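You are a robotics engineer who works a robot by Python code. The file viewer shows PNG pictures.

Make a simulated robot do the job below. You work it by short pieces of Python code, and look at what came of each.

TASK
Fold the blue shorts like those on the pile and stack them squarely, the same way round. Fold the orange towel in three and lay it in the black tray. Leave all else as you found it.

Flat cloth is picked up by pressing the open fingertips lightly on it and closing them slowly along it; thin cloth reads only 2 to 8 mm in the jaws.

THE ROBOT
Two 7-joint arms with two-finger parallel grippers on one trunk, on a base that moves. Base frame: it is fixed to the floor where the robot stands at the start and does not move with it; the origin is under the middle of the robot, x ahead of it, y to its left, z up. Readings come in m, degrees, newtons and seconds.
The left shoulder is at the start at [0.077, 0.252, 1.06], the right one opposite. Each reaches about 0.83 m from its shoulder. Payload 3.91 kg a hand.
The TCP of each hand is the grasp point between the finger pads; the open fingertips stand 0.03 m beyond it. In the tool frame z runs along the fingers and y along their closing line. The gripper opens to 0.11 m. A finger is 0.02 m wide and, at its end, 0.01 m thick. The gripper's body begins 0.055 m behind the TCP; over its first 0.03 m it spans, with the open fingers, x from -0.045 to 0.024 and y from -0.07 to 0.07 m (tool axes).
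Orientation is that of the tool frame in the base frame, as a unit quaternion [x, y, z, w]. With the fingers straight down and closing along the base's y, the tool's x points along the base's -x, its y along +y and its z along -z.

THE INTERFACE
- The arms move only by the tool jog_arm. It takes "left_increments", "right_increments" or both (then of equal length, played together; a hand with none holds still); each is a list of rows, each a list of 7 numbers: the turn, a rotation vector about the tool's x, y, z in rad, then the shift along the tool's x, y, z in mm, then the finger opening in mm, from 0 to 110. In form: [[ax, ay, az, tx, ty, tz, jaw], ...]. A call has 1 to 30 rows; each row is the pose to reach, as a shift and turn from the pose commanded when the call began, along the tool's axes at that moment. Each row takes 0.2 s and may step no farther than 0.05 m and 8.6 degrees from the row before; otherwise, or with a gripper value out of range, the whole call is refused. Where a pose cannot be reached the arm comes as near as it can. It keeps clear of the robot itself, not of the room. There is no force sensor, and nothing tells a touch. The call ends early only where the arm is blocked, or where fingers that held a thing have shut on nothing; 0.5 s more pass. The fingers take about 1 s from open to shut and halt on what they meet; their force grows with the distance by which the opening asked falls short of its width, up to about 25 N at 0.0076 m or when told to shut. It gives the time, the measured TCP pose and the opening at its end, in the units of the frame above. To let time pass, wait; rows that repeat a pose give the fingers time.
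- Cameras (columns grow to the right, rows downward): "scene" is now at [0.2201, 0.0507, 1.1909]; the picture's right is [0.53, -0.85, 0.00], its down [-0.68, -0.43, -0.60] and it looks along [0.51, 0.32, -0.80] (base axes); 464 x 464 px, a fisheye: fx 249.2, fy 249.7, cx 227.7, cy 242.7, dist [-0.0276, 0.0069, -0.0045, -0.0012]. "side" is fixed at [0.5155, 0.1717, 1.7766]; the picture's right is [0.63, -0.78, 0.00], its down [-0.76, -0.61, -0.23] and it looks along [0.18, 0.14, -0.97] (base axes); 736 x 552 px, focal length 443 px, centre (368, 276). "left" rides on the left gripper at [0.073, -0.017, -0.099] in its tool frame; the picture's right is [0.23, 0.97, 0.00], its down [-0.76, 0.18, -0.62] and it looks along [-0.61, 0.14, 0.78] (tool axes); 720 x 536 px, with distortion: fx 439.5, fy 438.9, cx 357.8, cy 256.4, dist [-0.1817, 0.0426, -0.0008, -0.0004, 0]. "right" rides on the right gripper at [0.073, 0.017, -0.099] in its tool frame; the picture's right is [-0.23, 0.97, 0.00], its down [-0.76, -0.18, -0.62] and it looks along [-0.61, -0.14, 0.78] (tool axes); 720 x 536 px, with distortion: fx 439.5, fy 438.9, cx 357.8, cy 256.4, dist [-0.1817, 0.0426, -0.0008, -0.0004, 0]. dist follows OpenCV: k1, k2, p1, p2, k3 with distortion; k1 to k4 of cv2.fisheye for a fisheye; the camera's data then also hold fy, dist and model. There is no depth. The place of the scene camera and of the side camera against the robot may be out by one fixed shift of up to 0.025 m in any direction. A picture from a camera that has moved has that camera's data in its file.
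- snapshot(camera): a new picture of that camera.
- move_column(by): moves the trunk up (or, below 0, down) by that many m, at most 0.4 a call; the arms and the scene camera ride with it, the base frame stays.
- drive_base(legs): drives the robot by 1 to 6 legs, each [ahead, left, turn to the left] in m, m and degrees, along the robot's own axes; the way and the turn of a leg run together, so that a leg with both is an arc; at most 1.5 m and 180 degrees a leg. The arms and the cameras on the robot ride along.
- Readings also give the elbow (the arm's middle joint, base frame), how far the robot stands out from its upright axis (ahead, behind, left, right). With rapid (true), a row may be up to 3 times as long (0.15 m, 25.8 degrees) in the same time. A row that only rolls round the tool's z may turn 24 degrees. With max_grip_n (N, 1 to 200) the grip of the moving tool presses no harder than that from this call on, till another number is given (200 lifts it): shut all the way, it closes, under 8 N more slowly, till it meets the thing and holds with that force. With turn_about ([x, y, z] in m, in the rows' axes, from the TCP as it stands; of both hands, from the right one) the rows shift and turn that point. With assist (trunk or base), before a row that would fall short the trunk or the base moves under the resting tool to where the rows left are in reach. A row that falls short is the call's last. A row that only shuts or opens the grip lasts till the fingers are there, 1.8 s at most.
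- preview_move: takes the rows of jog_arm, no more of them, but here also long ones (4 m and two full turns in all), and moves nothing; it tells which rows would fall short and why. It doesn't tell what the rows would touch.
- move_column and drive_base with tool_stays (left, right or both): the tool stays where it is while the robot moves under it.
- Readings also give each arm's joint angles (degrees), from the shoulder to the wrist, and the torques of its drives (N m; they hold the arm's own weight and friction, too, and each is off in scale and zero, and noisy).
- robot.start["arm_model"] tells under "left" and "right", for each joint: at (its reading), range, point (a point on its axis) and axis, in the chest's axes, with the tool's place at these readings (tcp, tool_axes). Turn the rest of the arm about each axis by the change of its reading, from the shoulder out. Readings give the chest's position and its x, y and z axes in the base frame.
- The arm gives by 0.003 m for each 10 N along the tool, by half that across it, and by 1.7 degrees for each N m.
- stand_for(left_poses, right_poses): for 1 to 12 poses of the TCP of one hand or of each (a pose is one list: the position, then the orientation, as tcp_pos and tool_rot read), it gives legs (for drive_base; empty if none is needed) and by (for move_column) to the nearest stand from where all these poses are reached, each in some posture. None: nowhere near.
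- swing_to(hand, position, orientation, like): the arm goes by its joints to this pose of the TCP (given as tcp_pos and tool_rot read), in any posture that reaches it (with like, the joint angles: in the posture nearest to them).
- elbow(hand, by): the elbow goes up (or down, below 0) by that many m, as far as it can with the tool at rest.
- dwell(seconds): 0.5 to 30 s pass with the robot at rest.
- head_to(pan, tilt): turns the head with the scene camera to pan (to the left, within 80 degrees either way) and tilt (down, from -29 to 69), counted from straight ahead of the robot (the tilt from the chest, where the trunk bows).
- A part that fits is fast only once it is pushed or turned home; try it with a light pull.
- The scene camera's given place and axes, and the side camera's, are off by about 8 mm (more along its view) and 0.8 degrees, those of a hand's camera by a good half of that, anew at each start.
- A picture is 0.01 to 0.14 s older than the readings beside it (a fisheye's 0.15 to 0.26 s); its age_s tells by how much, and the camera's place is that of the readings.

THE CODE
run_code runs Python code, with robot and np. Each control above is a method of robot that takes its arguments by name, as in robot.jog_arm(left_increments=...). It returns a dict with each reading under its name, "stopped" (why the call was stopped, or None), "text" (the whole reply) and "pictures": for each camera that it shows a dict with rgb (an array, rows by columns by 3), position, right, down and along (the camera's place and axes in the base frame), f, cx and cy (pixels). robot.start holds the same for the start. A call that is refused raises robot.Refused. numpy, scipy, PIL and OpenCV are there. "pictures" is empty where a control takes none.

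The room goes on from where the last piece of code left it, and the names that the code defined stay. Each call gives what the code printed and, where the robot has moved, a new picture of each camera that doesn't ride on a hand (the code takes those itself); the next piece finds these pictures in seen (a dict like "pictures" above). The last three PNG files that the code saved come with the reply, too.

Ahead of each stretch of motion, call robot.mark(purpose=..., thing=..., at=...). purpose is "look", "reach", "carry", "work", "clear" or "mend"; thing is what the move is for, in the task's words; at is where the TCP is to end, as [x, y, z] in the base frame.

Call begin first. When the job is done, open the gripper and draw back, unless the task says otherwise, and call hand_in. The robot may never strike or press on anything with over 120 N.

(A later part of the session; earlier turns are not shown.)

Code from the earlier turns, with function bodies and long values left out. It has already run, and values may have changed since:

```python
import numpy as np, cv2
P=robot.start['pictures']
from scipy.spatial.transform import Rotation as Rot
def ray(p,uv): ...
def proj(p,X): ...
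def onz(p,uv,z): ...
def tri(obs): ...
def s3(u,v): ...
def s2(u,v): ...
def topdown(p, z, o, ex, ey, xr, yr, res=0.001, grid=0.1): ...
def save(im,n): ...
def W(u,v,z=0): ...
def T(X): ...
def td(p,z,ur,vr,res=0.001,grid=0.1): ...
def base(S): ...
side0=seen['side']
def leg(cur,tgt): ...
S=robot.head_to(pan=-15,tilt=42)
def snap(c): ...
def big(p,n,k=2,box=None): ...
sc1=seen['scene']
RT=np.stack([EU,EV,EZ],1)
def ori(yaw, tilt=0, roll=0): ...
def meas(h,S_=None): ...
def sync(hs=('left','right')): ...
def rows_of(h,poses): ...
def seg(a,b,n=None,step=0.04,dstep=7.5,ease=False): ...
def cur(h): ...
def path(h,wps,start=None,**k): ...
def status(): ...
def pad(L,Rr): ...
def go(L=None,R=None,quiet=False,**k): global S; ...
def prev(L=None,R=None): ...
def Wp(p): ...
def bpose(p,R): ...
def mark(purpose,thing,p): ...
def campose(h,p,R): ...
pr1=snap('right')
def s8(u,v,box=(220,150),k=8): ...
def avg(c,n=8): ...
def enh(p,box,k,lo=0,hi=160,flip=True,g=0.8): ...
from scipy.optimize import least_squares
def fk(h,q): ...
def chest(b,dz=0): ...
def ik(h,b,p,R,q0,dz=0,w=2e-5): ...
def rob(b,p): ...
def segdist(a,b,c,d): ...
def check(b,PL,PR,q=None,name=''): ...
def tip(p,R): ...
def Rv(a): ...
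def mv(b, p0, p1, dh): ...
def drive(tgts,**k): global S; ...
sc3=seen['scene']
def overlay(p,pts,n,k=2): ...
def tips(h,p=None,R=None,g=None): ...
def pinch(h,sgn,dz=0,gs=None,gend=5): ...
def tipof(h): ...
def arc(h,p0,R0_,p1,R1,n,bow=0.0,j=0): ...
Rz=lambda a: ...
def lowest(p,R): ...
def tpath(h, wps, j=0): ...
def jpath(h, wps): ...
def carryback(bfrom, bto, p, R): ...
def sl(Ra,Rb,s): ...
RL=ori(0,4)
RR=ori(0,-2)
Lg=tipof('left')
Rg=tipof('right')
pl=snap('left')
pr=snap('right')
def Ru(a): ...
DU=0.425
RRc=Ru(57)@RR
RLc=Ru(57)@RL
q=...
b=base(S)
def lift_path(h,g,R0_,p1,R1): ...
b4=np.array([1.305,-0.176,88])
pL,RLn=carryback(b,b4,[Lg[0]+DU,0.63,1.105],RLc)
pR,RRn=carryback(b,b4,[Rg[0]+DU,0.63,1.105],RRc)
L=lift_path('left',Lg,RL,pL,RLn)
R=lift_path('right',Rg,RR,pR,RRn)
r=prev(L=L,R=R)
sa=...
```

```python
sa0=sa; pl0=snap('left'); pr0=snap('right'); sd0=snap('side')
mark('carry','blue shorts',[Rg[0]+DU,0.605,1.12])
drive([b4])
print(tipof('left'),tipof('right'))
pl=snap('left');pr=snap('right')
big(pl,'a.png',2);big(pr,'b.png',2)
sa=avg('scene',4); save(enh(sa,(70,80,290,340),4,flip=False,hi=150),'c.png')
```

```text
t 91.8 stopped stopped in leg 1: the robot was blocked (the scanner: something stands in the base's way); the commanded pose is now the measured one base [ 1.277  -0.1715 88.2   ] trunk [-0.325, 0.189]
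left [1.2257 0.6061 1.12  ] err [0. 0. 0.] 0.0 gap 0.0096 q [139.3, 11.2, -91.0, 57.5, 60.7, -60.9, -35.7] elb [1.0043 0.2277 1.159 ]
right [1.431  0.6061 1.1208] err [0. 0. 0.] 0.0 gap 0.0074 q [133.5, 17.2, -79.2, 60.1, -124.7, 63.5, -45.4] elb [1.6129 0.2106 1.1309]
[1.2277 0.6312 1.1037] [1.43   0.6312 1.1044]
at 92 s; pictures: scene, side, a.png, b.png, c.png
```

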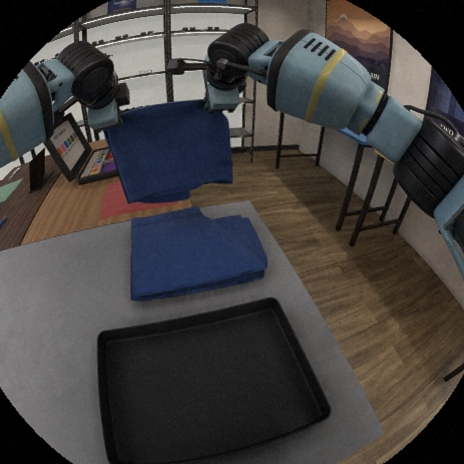

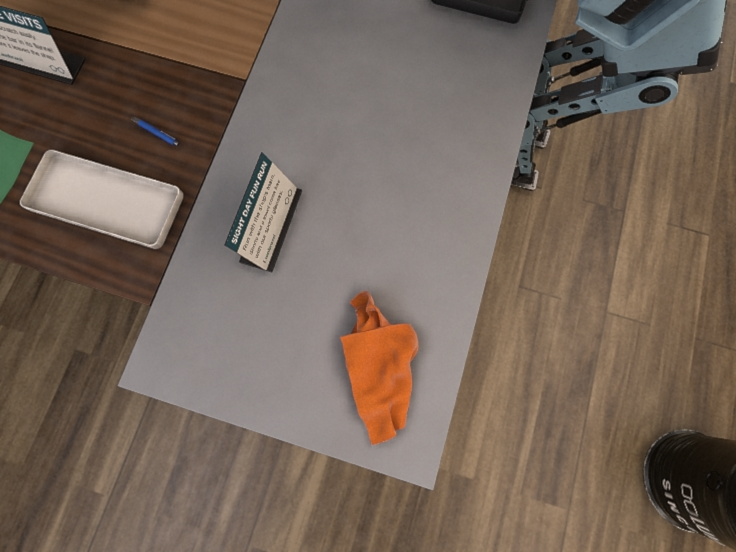

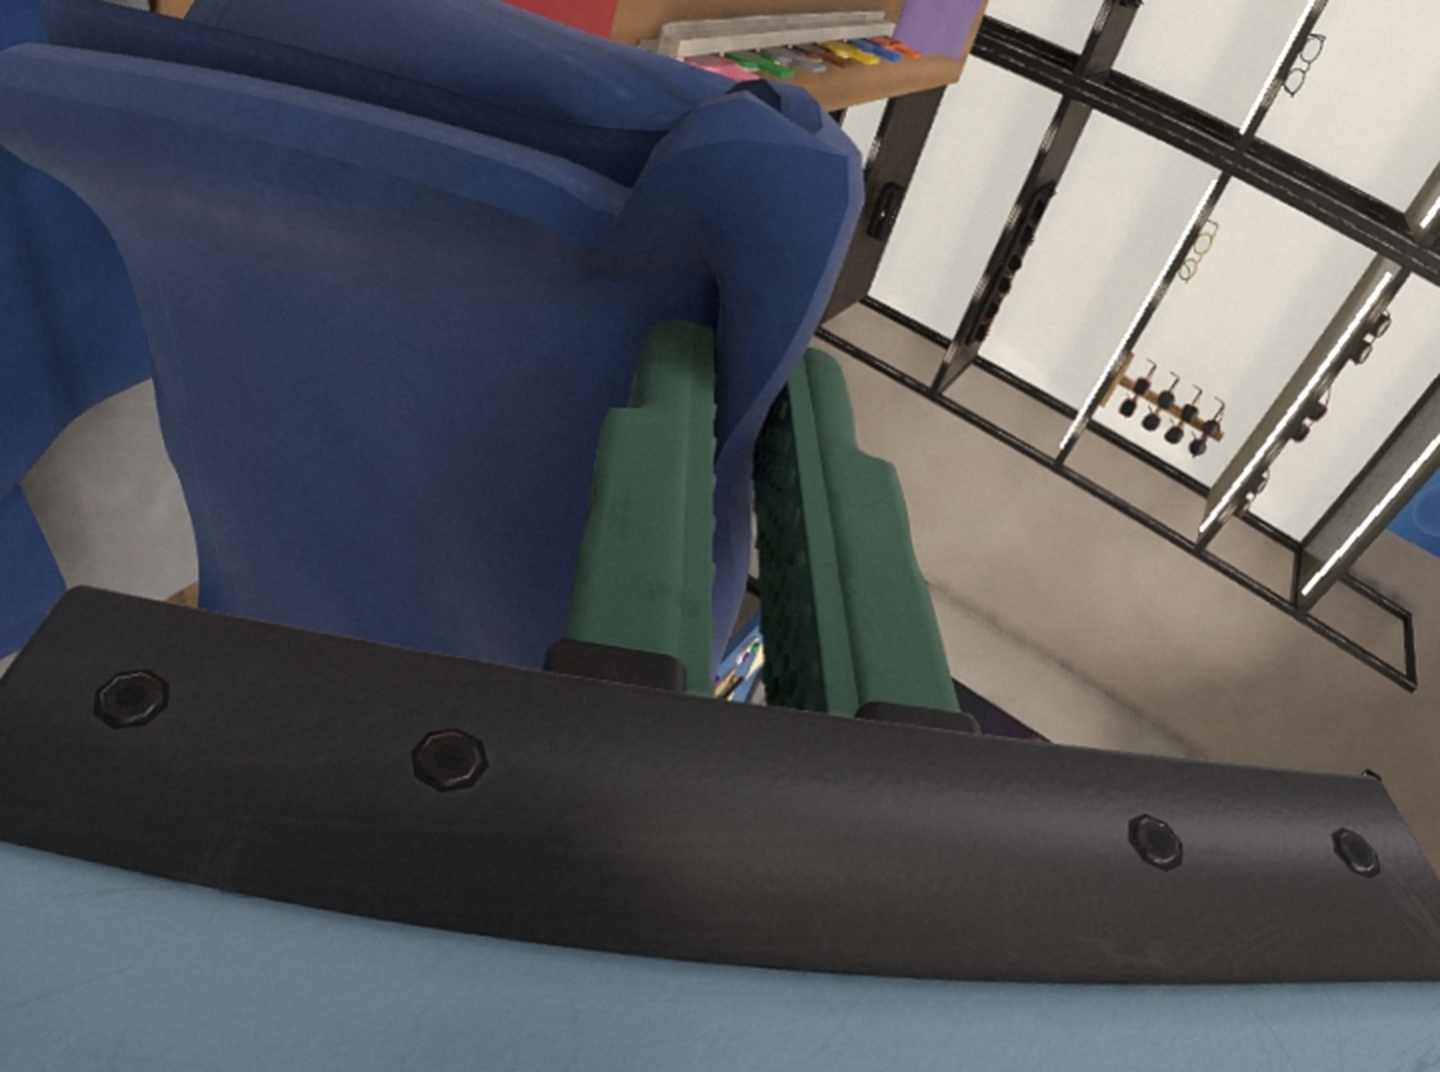

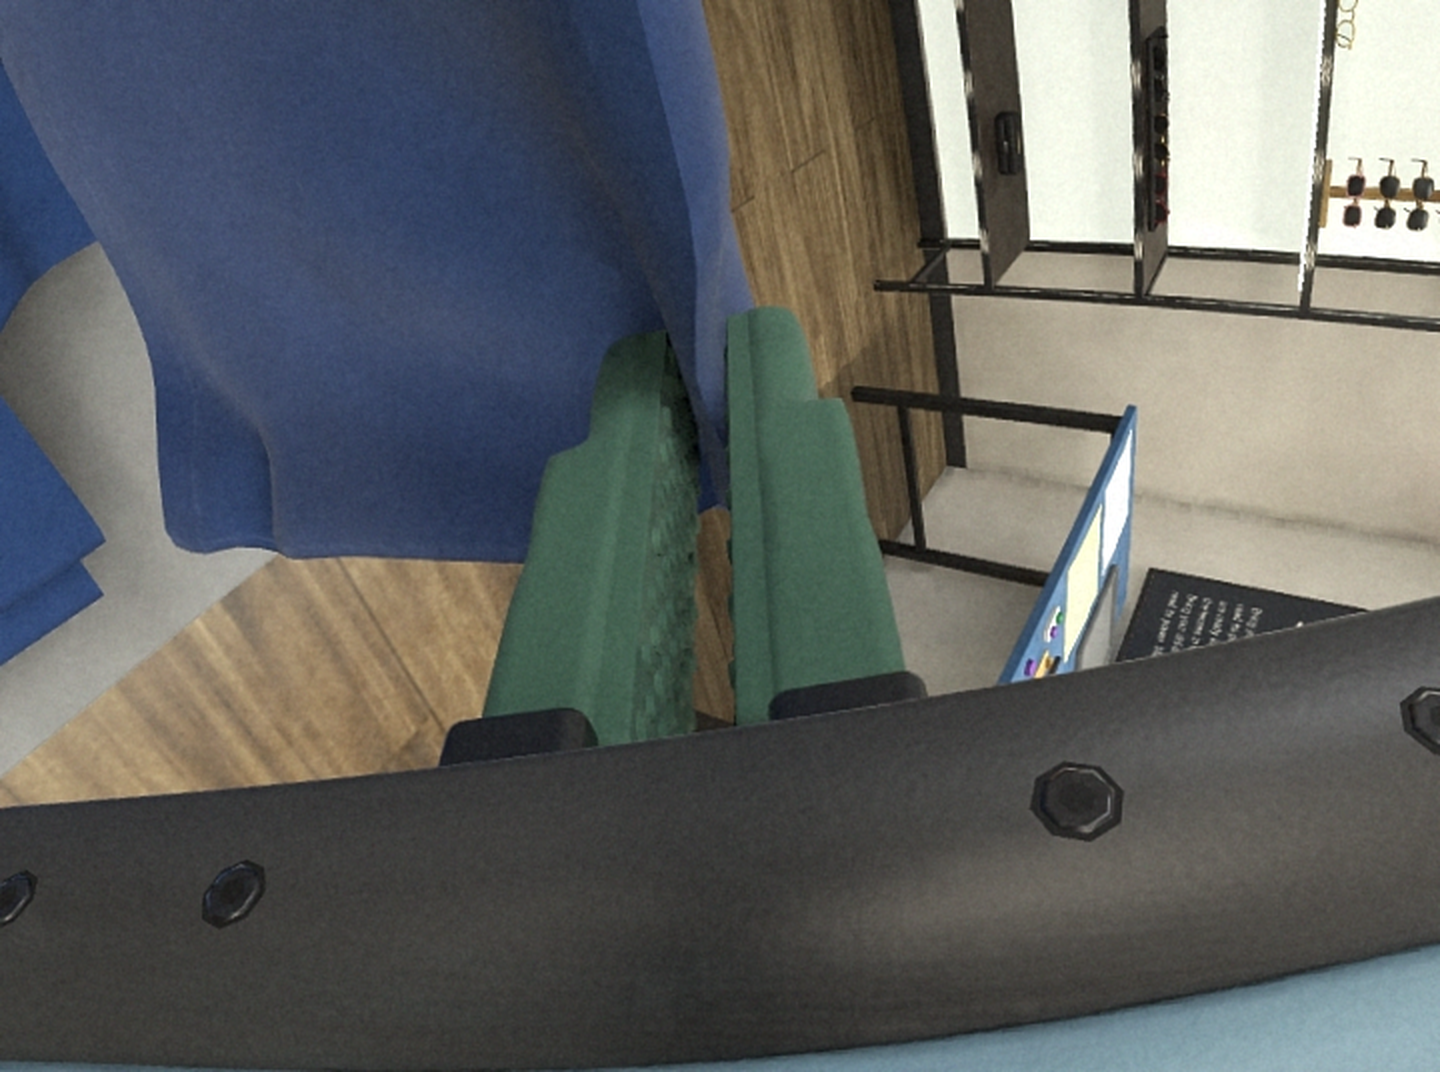

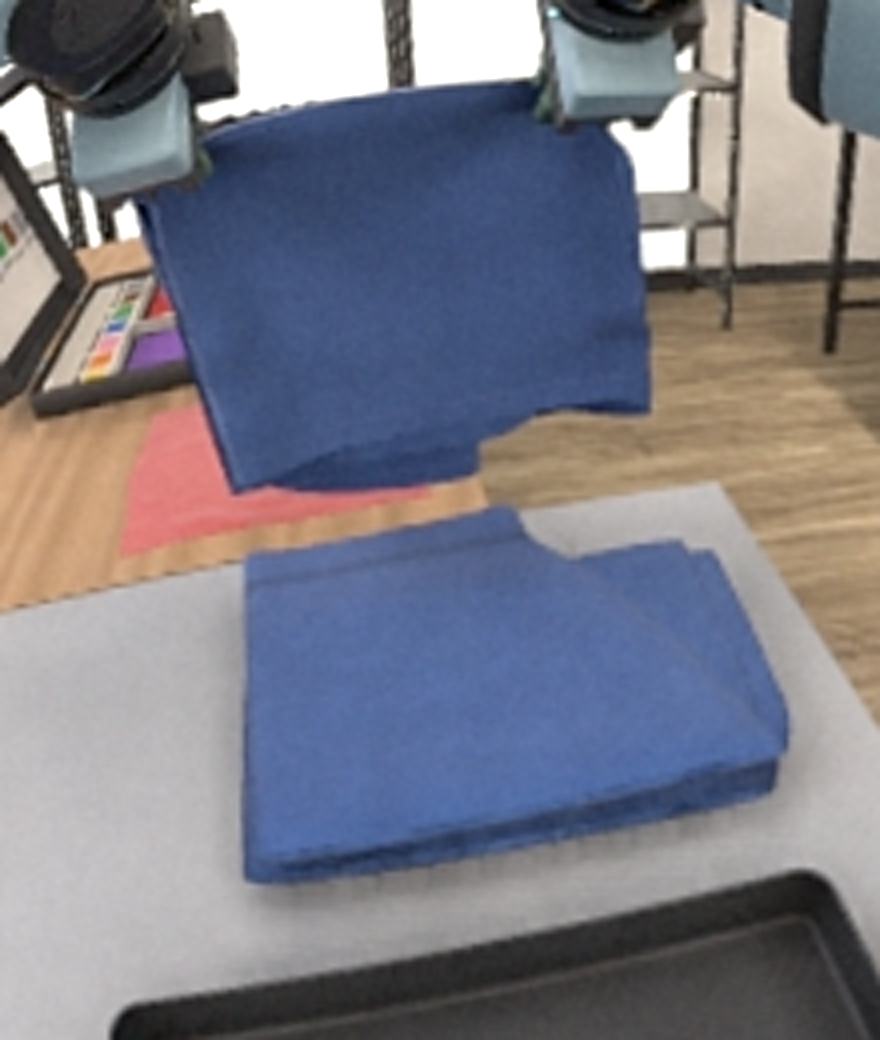

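```python
pp={}
for k,(a,b_) in {'hem top':((540,637),(104,541)),'hem low':((497,631),(103,594)),'table corner':((563,695),(279,556))}.items():
    X,e=tri([(pr1,s2(*a)),(pr,s2(*b_))]); pp[k]=T(X); print(k,T(X),e)
def s4(u,v,box=(70,80),k=4): return [box[0]+(u+.5)/k-.5,box[1]+(v+.5)/k-.5]
def corr(p,x):
    d=dict(p); R=np.stack([p['right'],p['down'],p['along']],1)
    d['position']=p['position']+R@x[:3]; R2=R@Rot.from_rotvec(x[3:]).as_matrix()
    d['right'],d['down'],d['along']=R2.T; return d
obs=[(sc3,s3(219,1160),[0.461,0.086,0.799]),(sc3,s3(1245,1093),[1.101,0.086,0.799]),(sc3,s3(746,915),[0.781,0.277,0.799]),(sc3,s3(711,1210),[0.745,0.086,0.799]),(sc3,s3(842,1196),[0.817,0.086,0.799]),(sc3,s3(704,580),[0.789,0.703,0.796]),(sc3,s3(105,629),[0.0,0.70,0.796]),
 (sc1,s3(774,1069),[1.101,0.086,0.799]),(sc1,s3(264,895),[0.781,0.277,0.799]),(sc1,s3(333,597),[0.789,0.703,0.796]),
 (sa,s4(680,541),pp['hem top']),(sa,s4(712,550),pp['hem low']),(sa,s4(720,484),pp['table corner'])]
def f(x): return np.r_[np.concatenate([proj(corr(p,x),W(*X))[0]-uv for p,uv,X in obs]),x[:3]/0.03,x[3:]/0.02]
s=least_squares(f,np.zeros(6)); XS=s.x; print(XS,np.round(s.fun[:-6],1))
sac=corr(sa,XS); print(T(sac['position']),T(sa['position']))
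for k,(a,b_) in {'near right':((263,438),(789,748)),'waist left':((1071,518),(245,553)),'waist right':((748,639),(515,507)),'near left':((850,95),(256,858))}.items():
    X,e=tri([(pr1,s2(*a)),(sac,s4(*b_))]); print(k,T(X),e)
print('hem out',T(tri([(pr,s2(172,548)),(sac,s4(650,405))])[0]))
print('hem in',T(tri([(pl,s2(-15,70)),(sac,s4(235,490))])[0]))
for nm,uv in(('waist r',(478,470)),('waist m',(370,491)),('hem in',(235,490)),('hem mid',(400,440)),('hem dip',(550,408))):
    d=ray(sac,s4(*uv))[0]@RT; o=T(sac['position']); print(nm,[ (o+d*(v-o[1])/d[1]).round(3).tolist() for v in(0.62,0.65,0.68)])
big(sd0,'a.png',8,(220,0,320,70))
```

```text
hem top [1.4932 0.5801 0.8369] [0.0011, 0.0011]
hem low [1.5134 0.5677 0.8319] [0.0025, 0.0025]
table corner [1.5343 0.638  0.8412] [0.0083, 0.0083]
[-0.0053  0.0047  0.0139  0.0184  0.0016 -0.0128] [-0.2  1.5 -0.7  0.1 -0.2  0.6 -0.9 -0.1  0.8  0.4  2.   1.6  1.6 -1.1
  1.7 -0.5  0.2 -0.4  1.2  0.1 -1.1 -1.  -0.3 -0.1 -3.7 -1.3]
[1.3124 0.0774 1.2005] [1.3153 0.069  1.2133]
near right [1.4904 0.3864 0.8345] [0.0015, 0.0015]
waist left [1.2072 0.6816 0.8127] [0.001, 0.001]
waist right [1.4019 0.6571 0.8307] [0.0018, 0.0018]
near left [1.2171 0.3902 0.8273] [0.0025, 0.0025]
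hem out [1.4724 0.5813 0.9337]
hem in [1.2244 0.5954 0.9129]
waist r [[1.374, 0.62, 0.884], [1.378, 0.65, 0.867], [1.381, 0.68, 0.849]]
waist m [[1.305, 0.62, 0.882], [1.305, 0.65, 0.864], [1.304, 0.68, 0.847]]
hem in [[1.222, 0.62, 0.9], [1.217, 0.65, 0.883], [1.211, 0.68, 0.867]]
hem mid [[1.328, 0.62, 0.914], [1.329, 0.65, 0.898], [1.33, 0.68, 0.882]]
hem dip [[1.422, 0.62, 0.921], [1.428, 0.65, 0.905], [1.434, 0.68, 0.89]]
at 92 s; pictures: a.png
```

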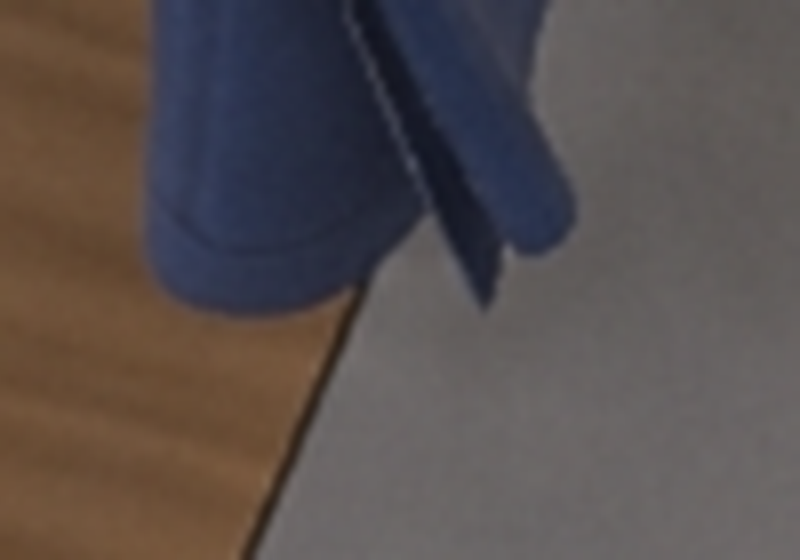

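```python
UL=1.252; UR=UL+0.202
def both(wps,j=0):
    L=jpath('left',[(np.array([UL,v,z]),Ru(t)@RL,j,n) for v,z,t,n in wps]); R=jpath('right',[(np.array([UR,v,z]),Ru(t)@RR,j,n) for v,z,t,n in wps]); return L,R
L,R=both([(0.675,1.085,62,3),(0.682,1.06,64,2),(0.675,1.03,64,2),(0.655,1.017,62,2),(0.595,1.008,59,4),(0.565,0.988,57,2)])
r=prev(L=L,R=R)
if 'every row' in r['text']:
    mark('carry','blue shorts',R[-1][0])
    go(L=L,R=R)
    pl=snap('left');pr=snap('right')
    big(pl,'a.png',1.5);big(pr,'b.png',1.5)
    sa=avg('scene',4); save(enh(sa,(70,80,290,340),4,flip=False,hi=150),'c.png')
```

```text
every row is in reach
t 95.3 stopped None base [ 1.277  -0.1715 88.2   ] trunk [-0.325, 0.189]
left [1.2498 0.5392 1.004 ] err [-0.1 -0.7 -0.3] 0.5 gap 0.0094 q [133.1, 18.0, -97.4, 84.2, 45.4, -65.2, -11.0] elb [0.9654 0.2326 1.1169]
right [1.455  0.5394 1.0045] err [-0.  -0.4  0.2] 0.2 gap 0.0072 q [122.7, 32.7, -82.3, 90.5, -137.7, 65.3, -27.5] elb [1.6975 0.1851 1.066 ]
at 96 s; pictures: scene, side, a.png, b.png, c.png
```

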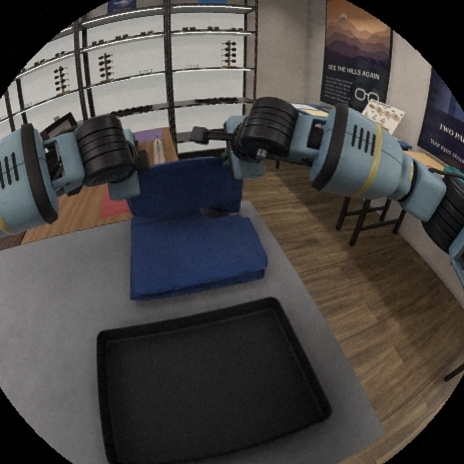

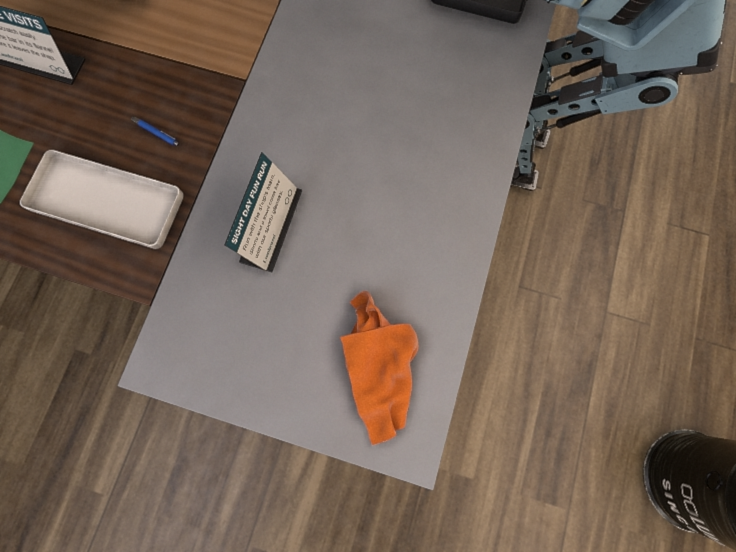

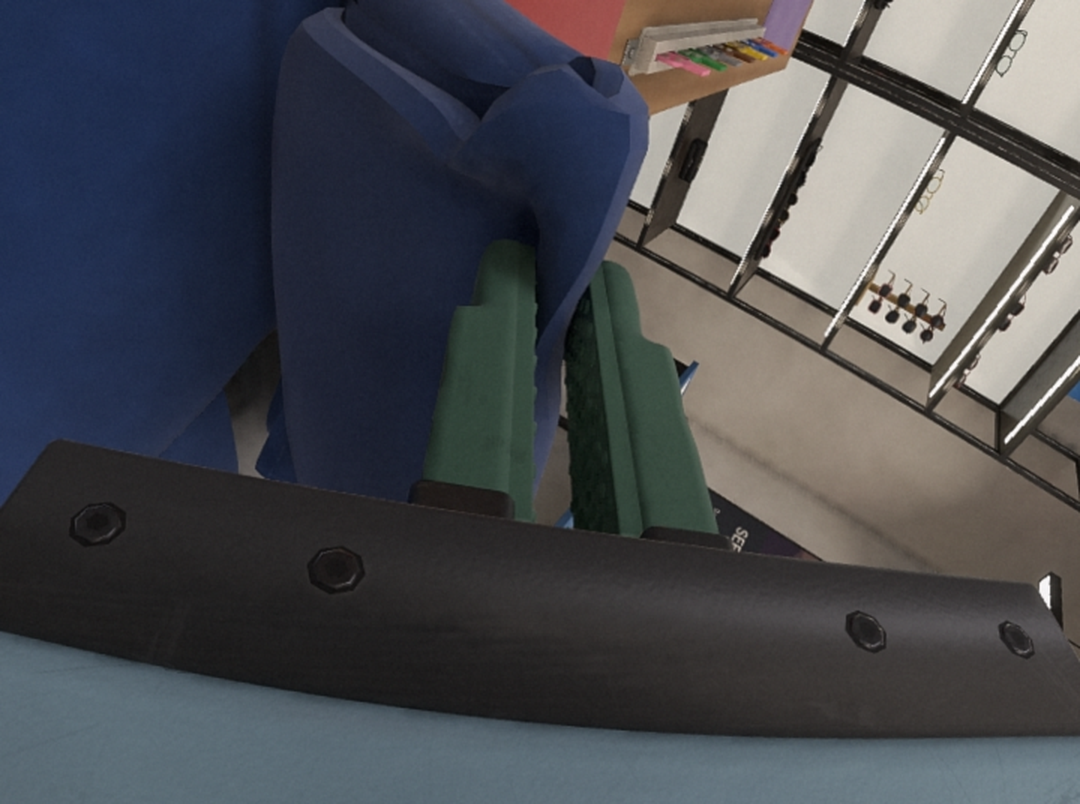

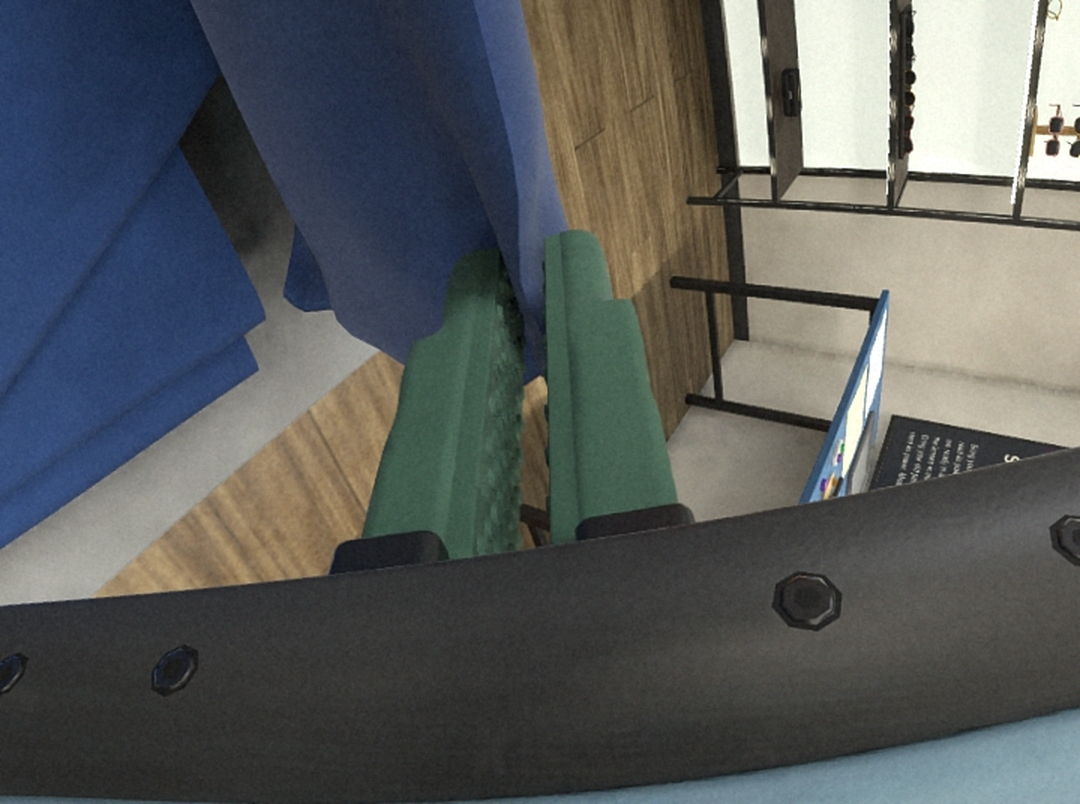

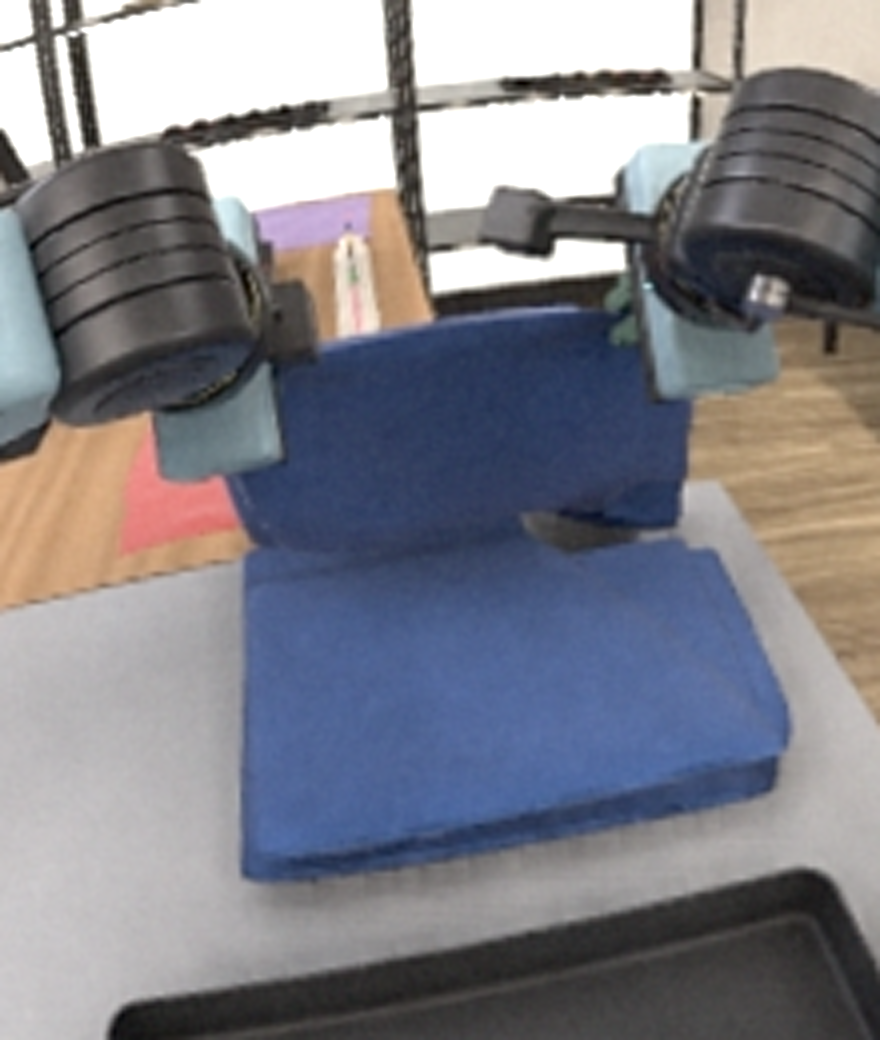

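```python
L,R=both([(0.52,0.948,57,4),(0.48,0.91,57,4),(0.452,0.882,57,3)])
r=prev(L=L,R=R)
if 'every row' in r['text']:
    mark('carry','blue shorts',R[-1][0])
    go(L=L,R=R)
    pl=snap('left');pr=snap('right')
    big(pl,'a.png',1.5);big(pr,'b.png',1.5)
    sa=avg('scene',4); save(enh(sa,(90,170,300,330),6,flip=False,hi=150),'c.png')
```

```text
every row is in reach
t 98.6 stopped None base [ 1.277  -0.1715 88.2   ] trunk [-0.325, 0.189]
left [1.2502 0.4268 0.898 ] err [ 0.3 -0.1 -0.3] 0.1 gap 0.0094 q [124.6, 22.7, -103.3, 109.7, 29.2, -78.3, 9.8] elb [0.9379 0.2308 1.068 ]
right [1.4551 0.427  0.8981] err [ 0.   0.1 -0.2] 0.2 gap 0.0072 q [110.8, 42.9, -87.4, 117.2, -155.4, 72.9, -9.0] elb [1.7457 0.1465 1.0109]
at 99 s; pictures: scene, side, a.png, b.png, c.png
```

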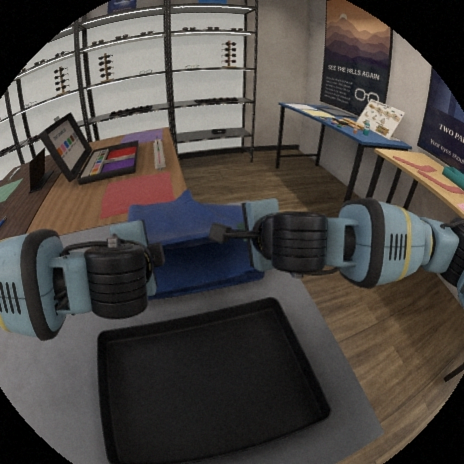

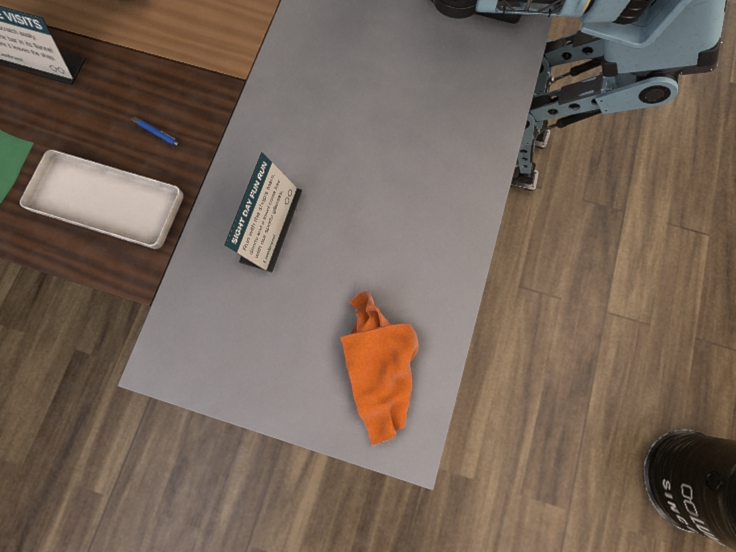

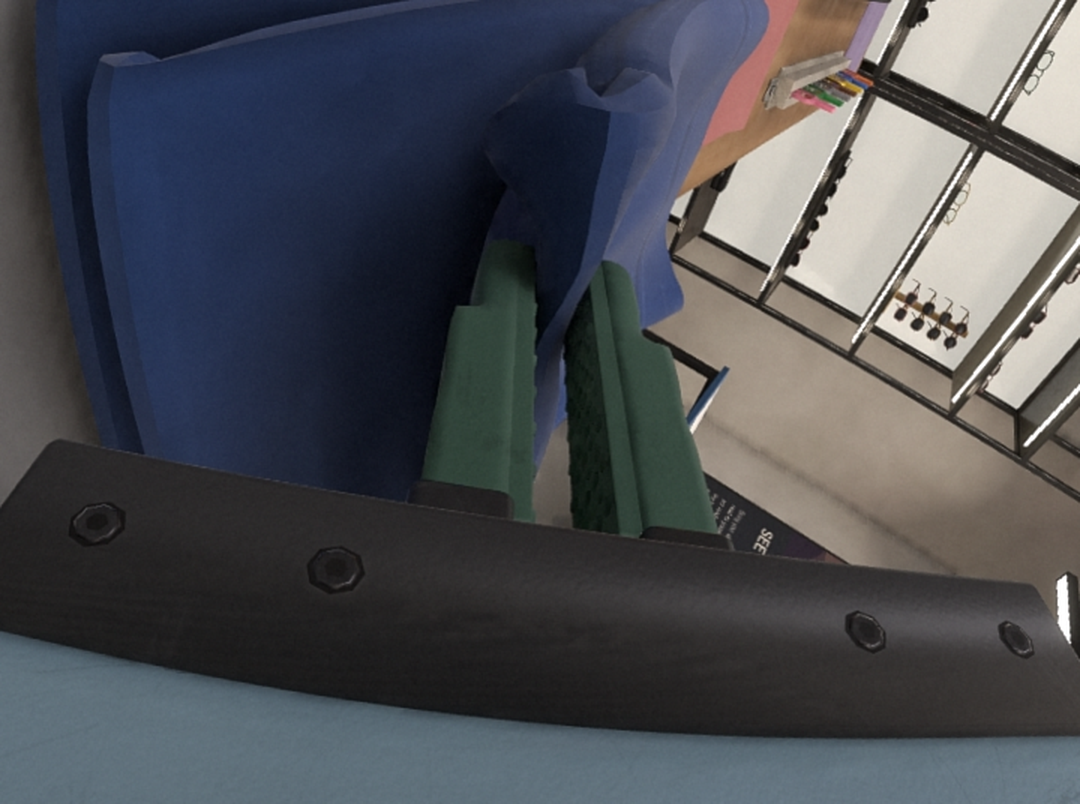

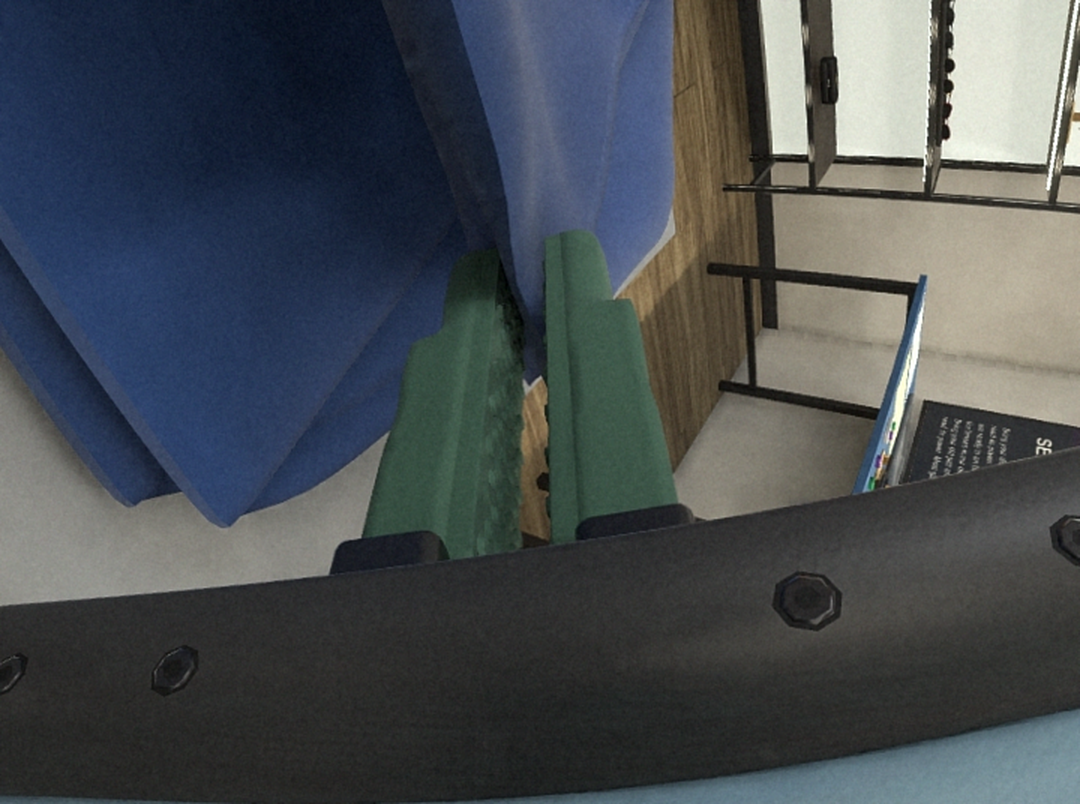

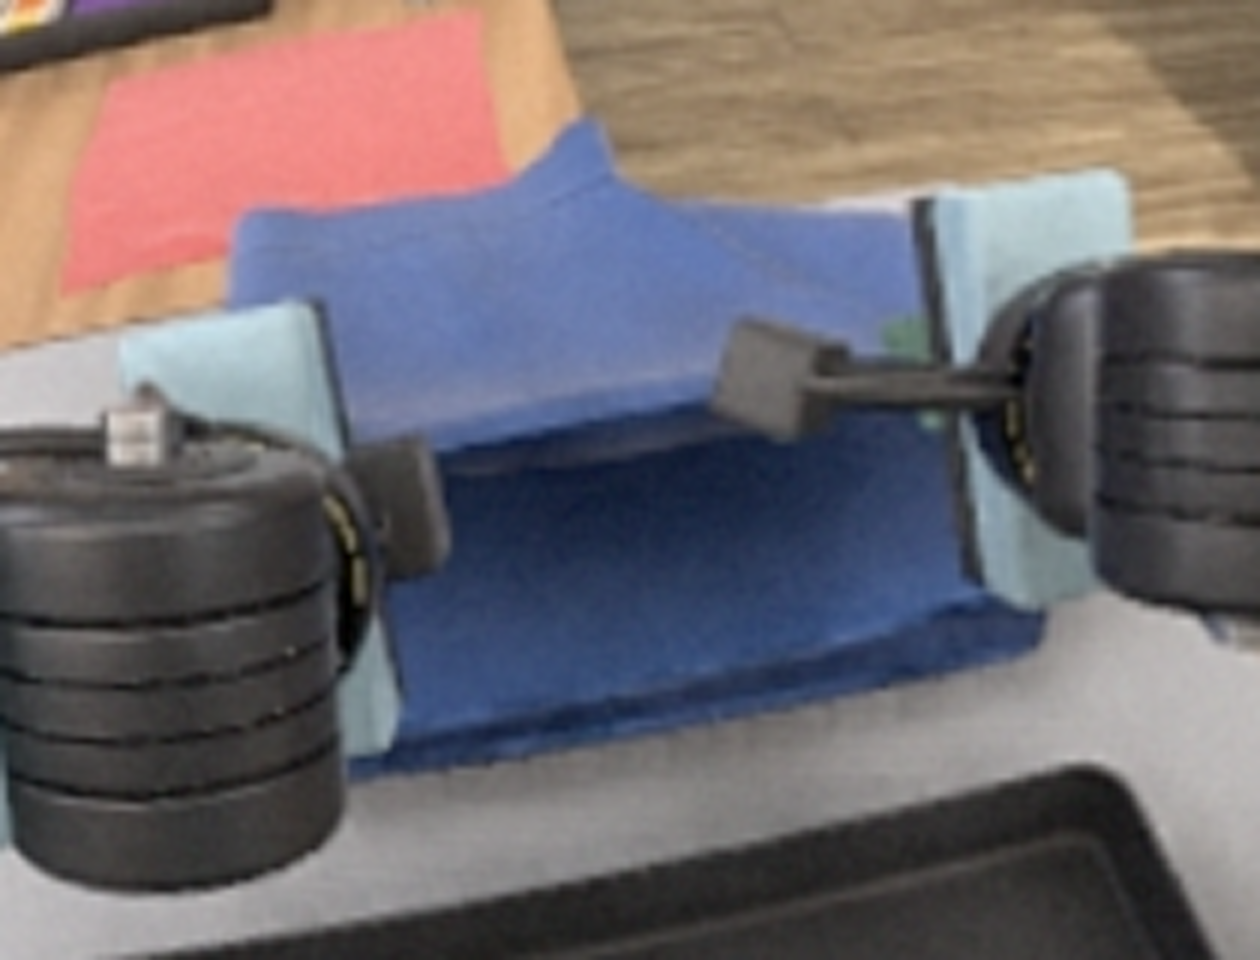

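```python
def s15(u,v): return [(u+.5)/1.5-.5,(v+.5)/1.5-.5]
X,e=tri([(pr,s15(226,527)),(pr1,s2(263,438))]); print('near right top',T(X),e)
X,e=tri([(pr,s15(130,505)),(pr1,s2(268,383))]); print('near right low',T(X),e)
X,e=tri([(pl,s15(102,58)),(pr1,s2(850,93))]); print('near left top',T(X),e)
for z in(0.82,0.825,0.83):
    print(z,'L',T(onz(pl,[s15(102,58),s15(88,140),s15(110,300),s15(147,455),s15(300,20)],z))[:,:2].round(3).tolist(),'R',T(onz(pr,[s15(226,527),s15(100,385),s15(0,240)],z))[:,:2].round(3).tolist())
# where the held ridge's crest lies in the tool frame (it lies in the plane y=0 between the pads)
def toolplane(h,p,uv):
    pt,R=meas(h); o=R.T@(T(p['position'])-pt); d=R.T@(ray(p,uv)[0]@RT); return o+d*(-o[1]/d[1])
print(toolplane('left',pl,s15(612,115)),toolplane('left',pl,s15(590,270)),toolplane('right',pr,s15(455,0)),toolplane('right',pr,s15(495,200)))
print(lowest(tip([UR,0.412,0.848],Ru(57)@RR),Ru(57)@RR))
```

```text
near right top [1.4656 0.3753 0.854 ] [0.0011, 0.0011]
near right low [1.4581 0.3659 0.8352] [0.0012, 0.0012]
near left top [1.2168 0.4008 0.8024] [0.0004, 0.0004]
0.82 L [[1.211, 0.393], [1.224, 0.388], [1.259, 0.387], [1.307, 0.386], [1.21, 0.436]] R [[1.488, 0.383], [1.438, 0.379], [1.403, 0.379]]
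0.825 L [[1.209, 0.391], [1.222, 0.386], [1.255, 0.384], [1.301, 0.384], [1.208, 0.432]] R [[1.485, 0.382], [1.437, 0.378], [1.402, 0.378]]
0.83 L [[1.207, 0.388], [1.219, 0.384], [1.251, 0.382], [1.295, 0.382], [1.206, 0.428]] R [[1.481, 0.381], [1.435, 0.377], [1.401, 0.377]]
[ 0.0497  0.     -0.0004] [ 0.033   0.     -0.0185] [0.0623 0.     0.0374] [0.0288 0.     0.0166]
[[1.5019 0.3083 0.8414]
 [1.433  0.3063 0.8427]]
at 99 s; pictures: none, as the robot has not moved
```

```python
sc1c=corr(sc1,XS); sac=corr(sa,XS)
big(sa,'a.png',5,(80,280,350,464)); big(sc1,'b.png',7,(235,215,425,360))
for k,(a,b_) in {'far left':((752,742),(99,333)),'far right':((1080,684),(273,298)),'near right':((1243,874),(330,412))}.items():
    X,e=tri([(sc1c,s3(*a)),(sac,b_)]); print(k,T(X),e)
print(T(tri([(pr1,s2(112,305)),(sac,(273,298))])[0]))
```

```text
far left [1.1519 0.3076 0.8416] [0.0013, 0.0013]
far right [1.4688 0.3104 0.8394] [0.0026, 0.0026]
near right [1.4698 0.0796 0.8415] [0.0002, 0.0002]
[1.4652 0.3013 0.8469]
at 99 s; pictures: a.png, b.png
```

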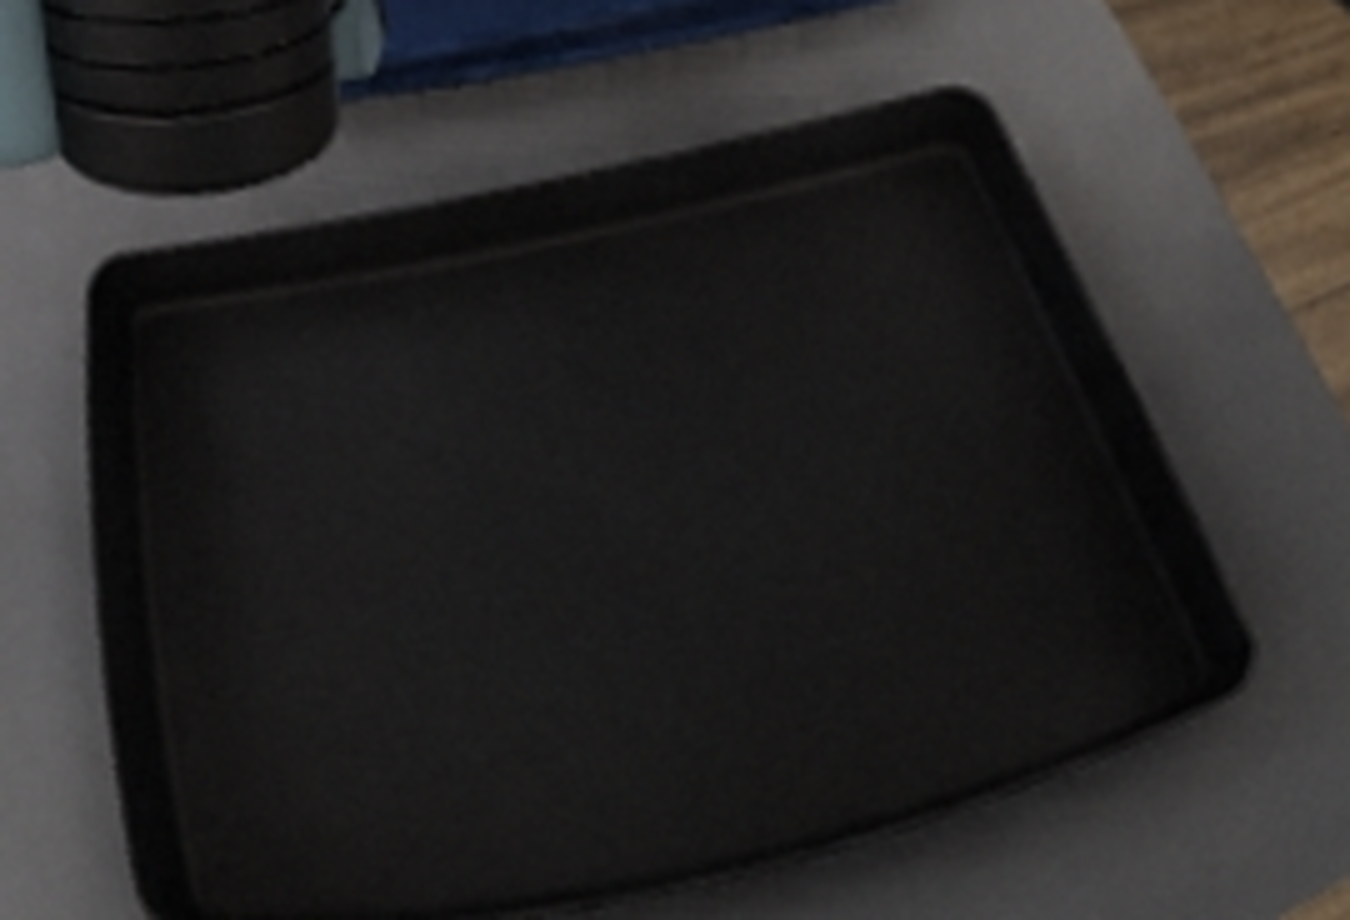

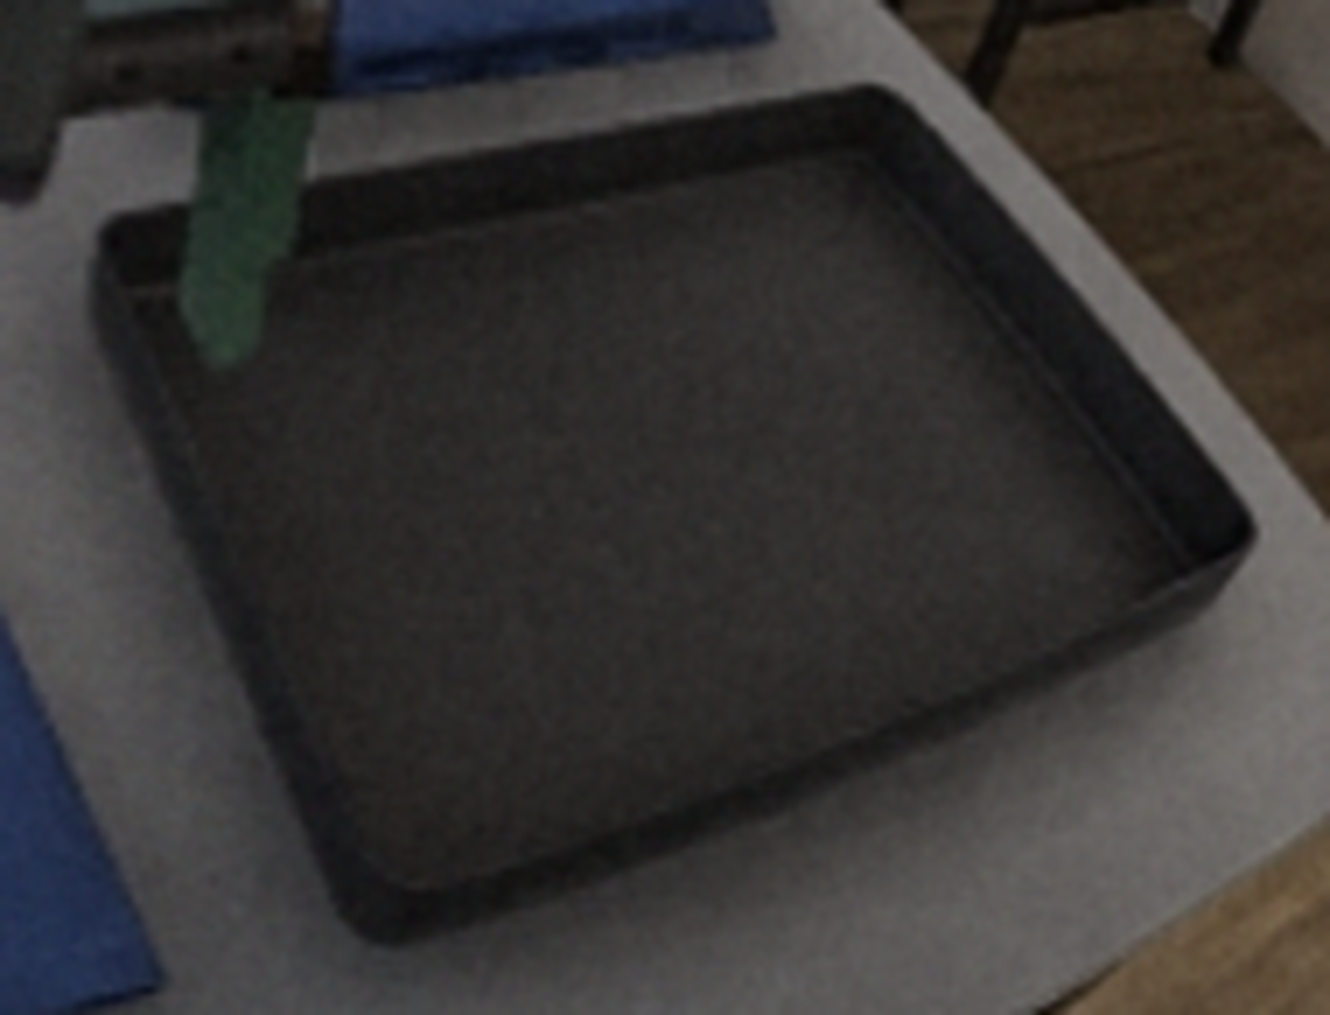

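```python
L,R=both([(0.425,0.862,52,3),(0.406,0.849,48,3)])
r=prev(L=L,R=R)
if 'every row' in r['text']:
    mark('carry','blue shorts',R[-1][0])
    go(L=L,R=R)
    pl=snap('left');pr=snap('right')
    big(pl,'a.png',1.5);big(pr,'b.png',1.5)
    sa=avg('scene',4); save(enh(sa,(90,170,300,330),6,flip=False,hi=150),'c.png')
```

```text
every row is in reach
t 100.2 stopped None base [ 1.277  -0.1715 88.2   ] trunk [-0.325, 0.189]
left [1.2501 0.3835 0.8688] err [ 0.2 -0.3 -0.2] 0.2 gap 0.0094 q [122.2, 23.3, -101.9, 114.4, 36.0, -81.5, 10.4] elb [0.9352 0.2298 1.056 ]
right [1.4552 0.3837 0.8691] err [ 0.2 -0.   0. ] 0.1 gap 0.007 q [110.4, 44.5, -88.7, 122.3, -148.0, 76.7, -8.4] elb [1.7529 0.1401 1.0101]
at 100 s; pictures: scene, side, a.png, b.png, c.png
```

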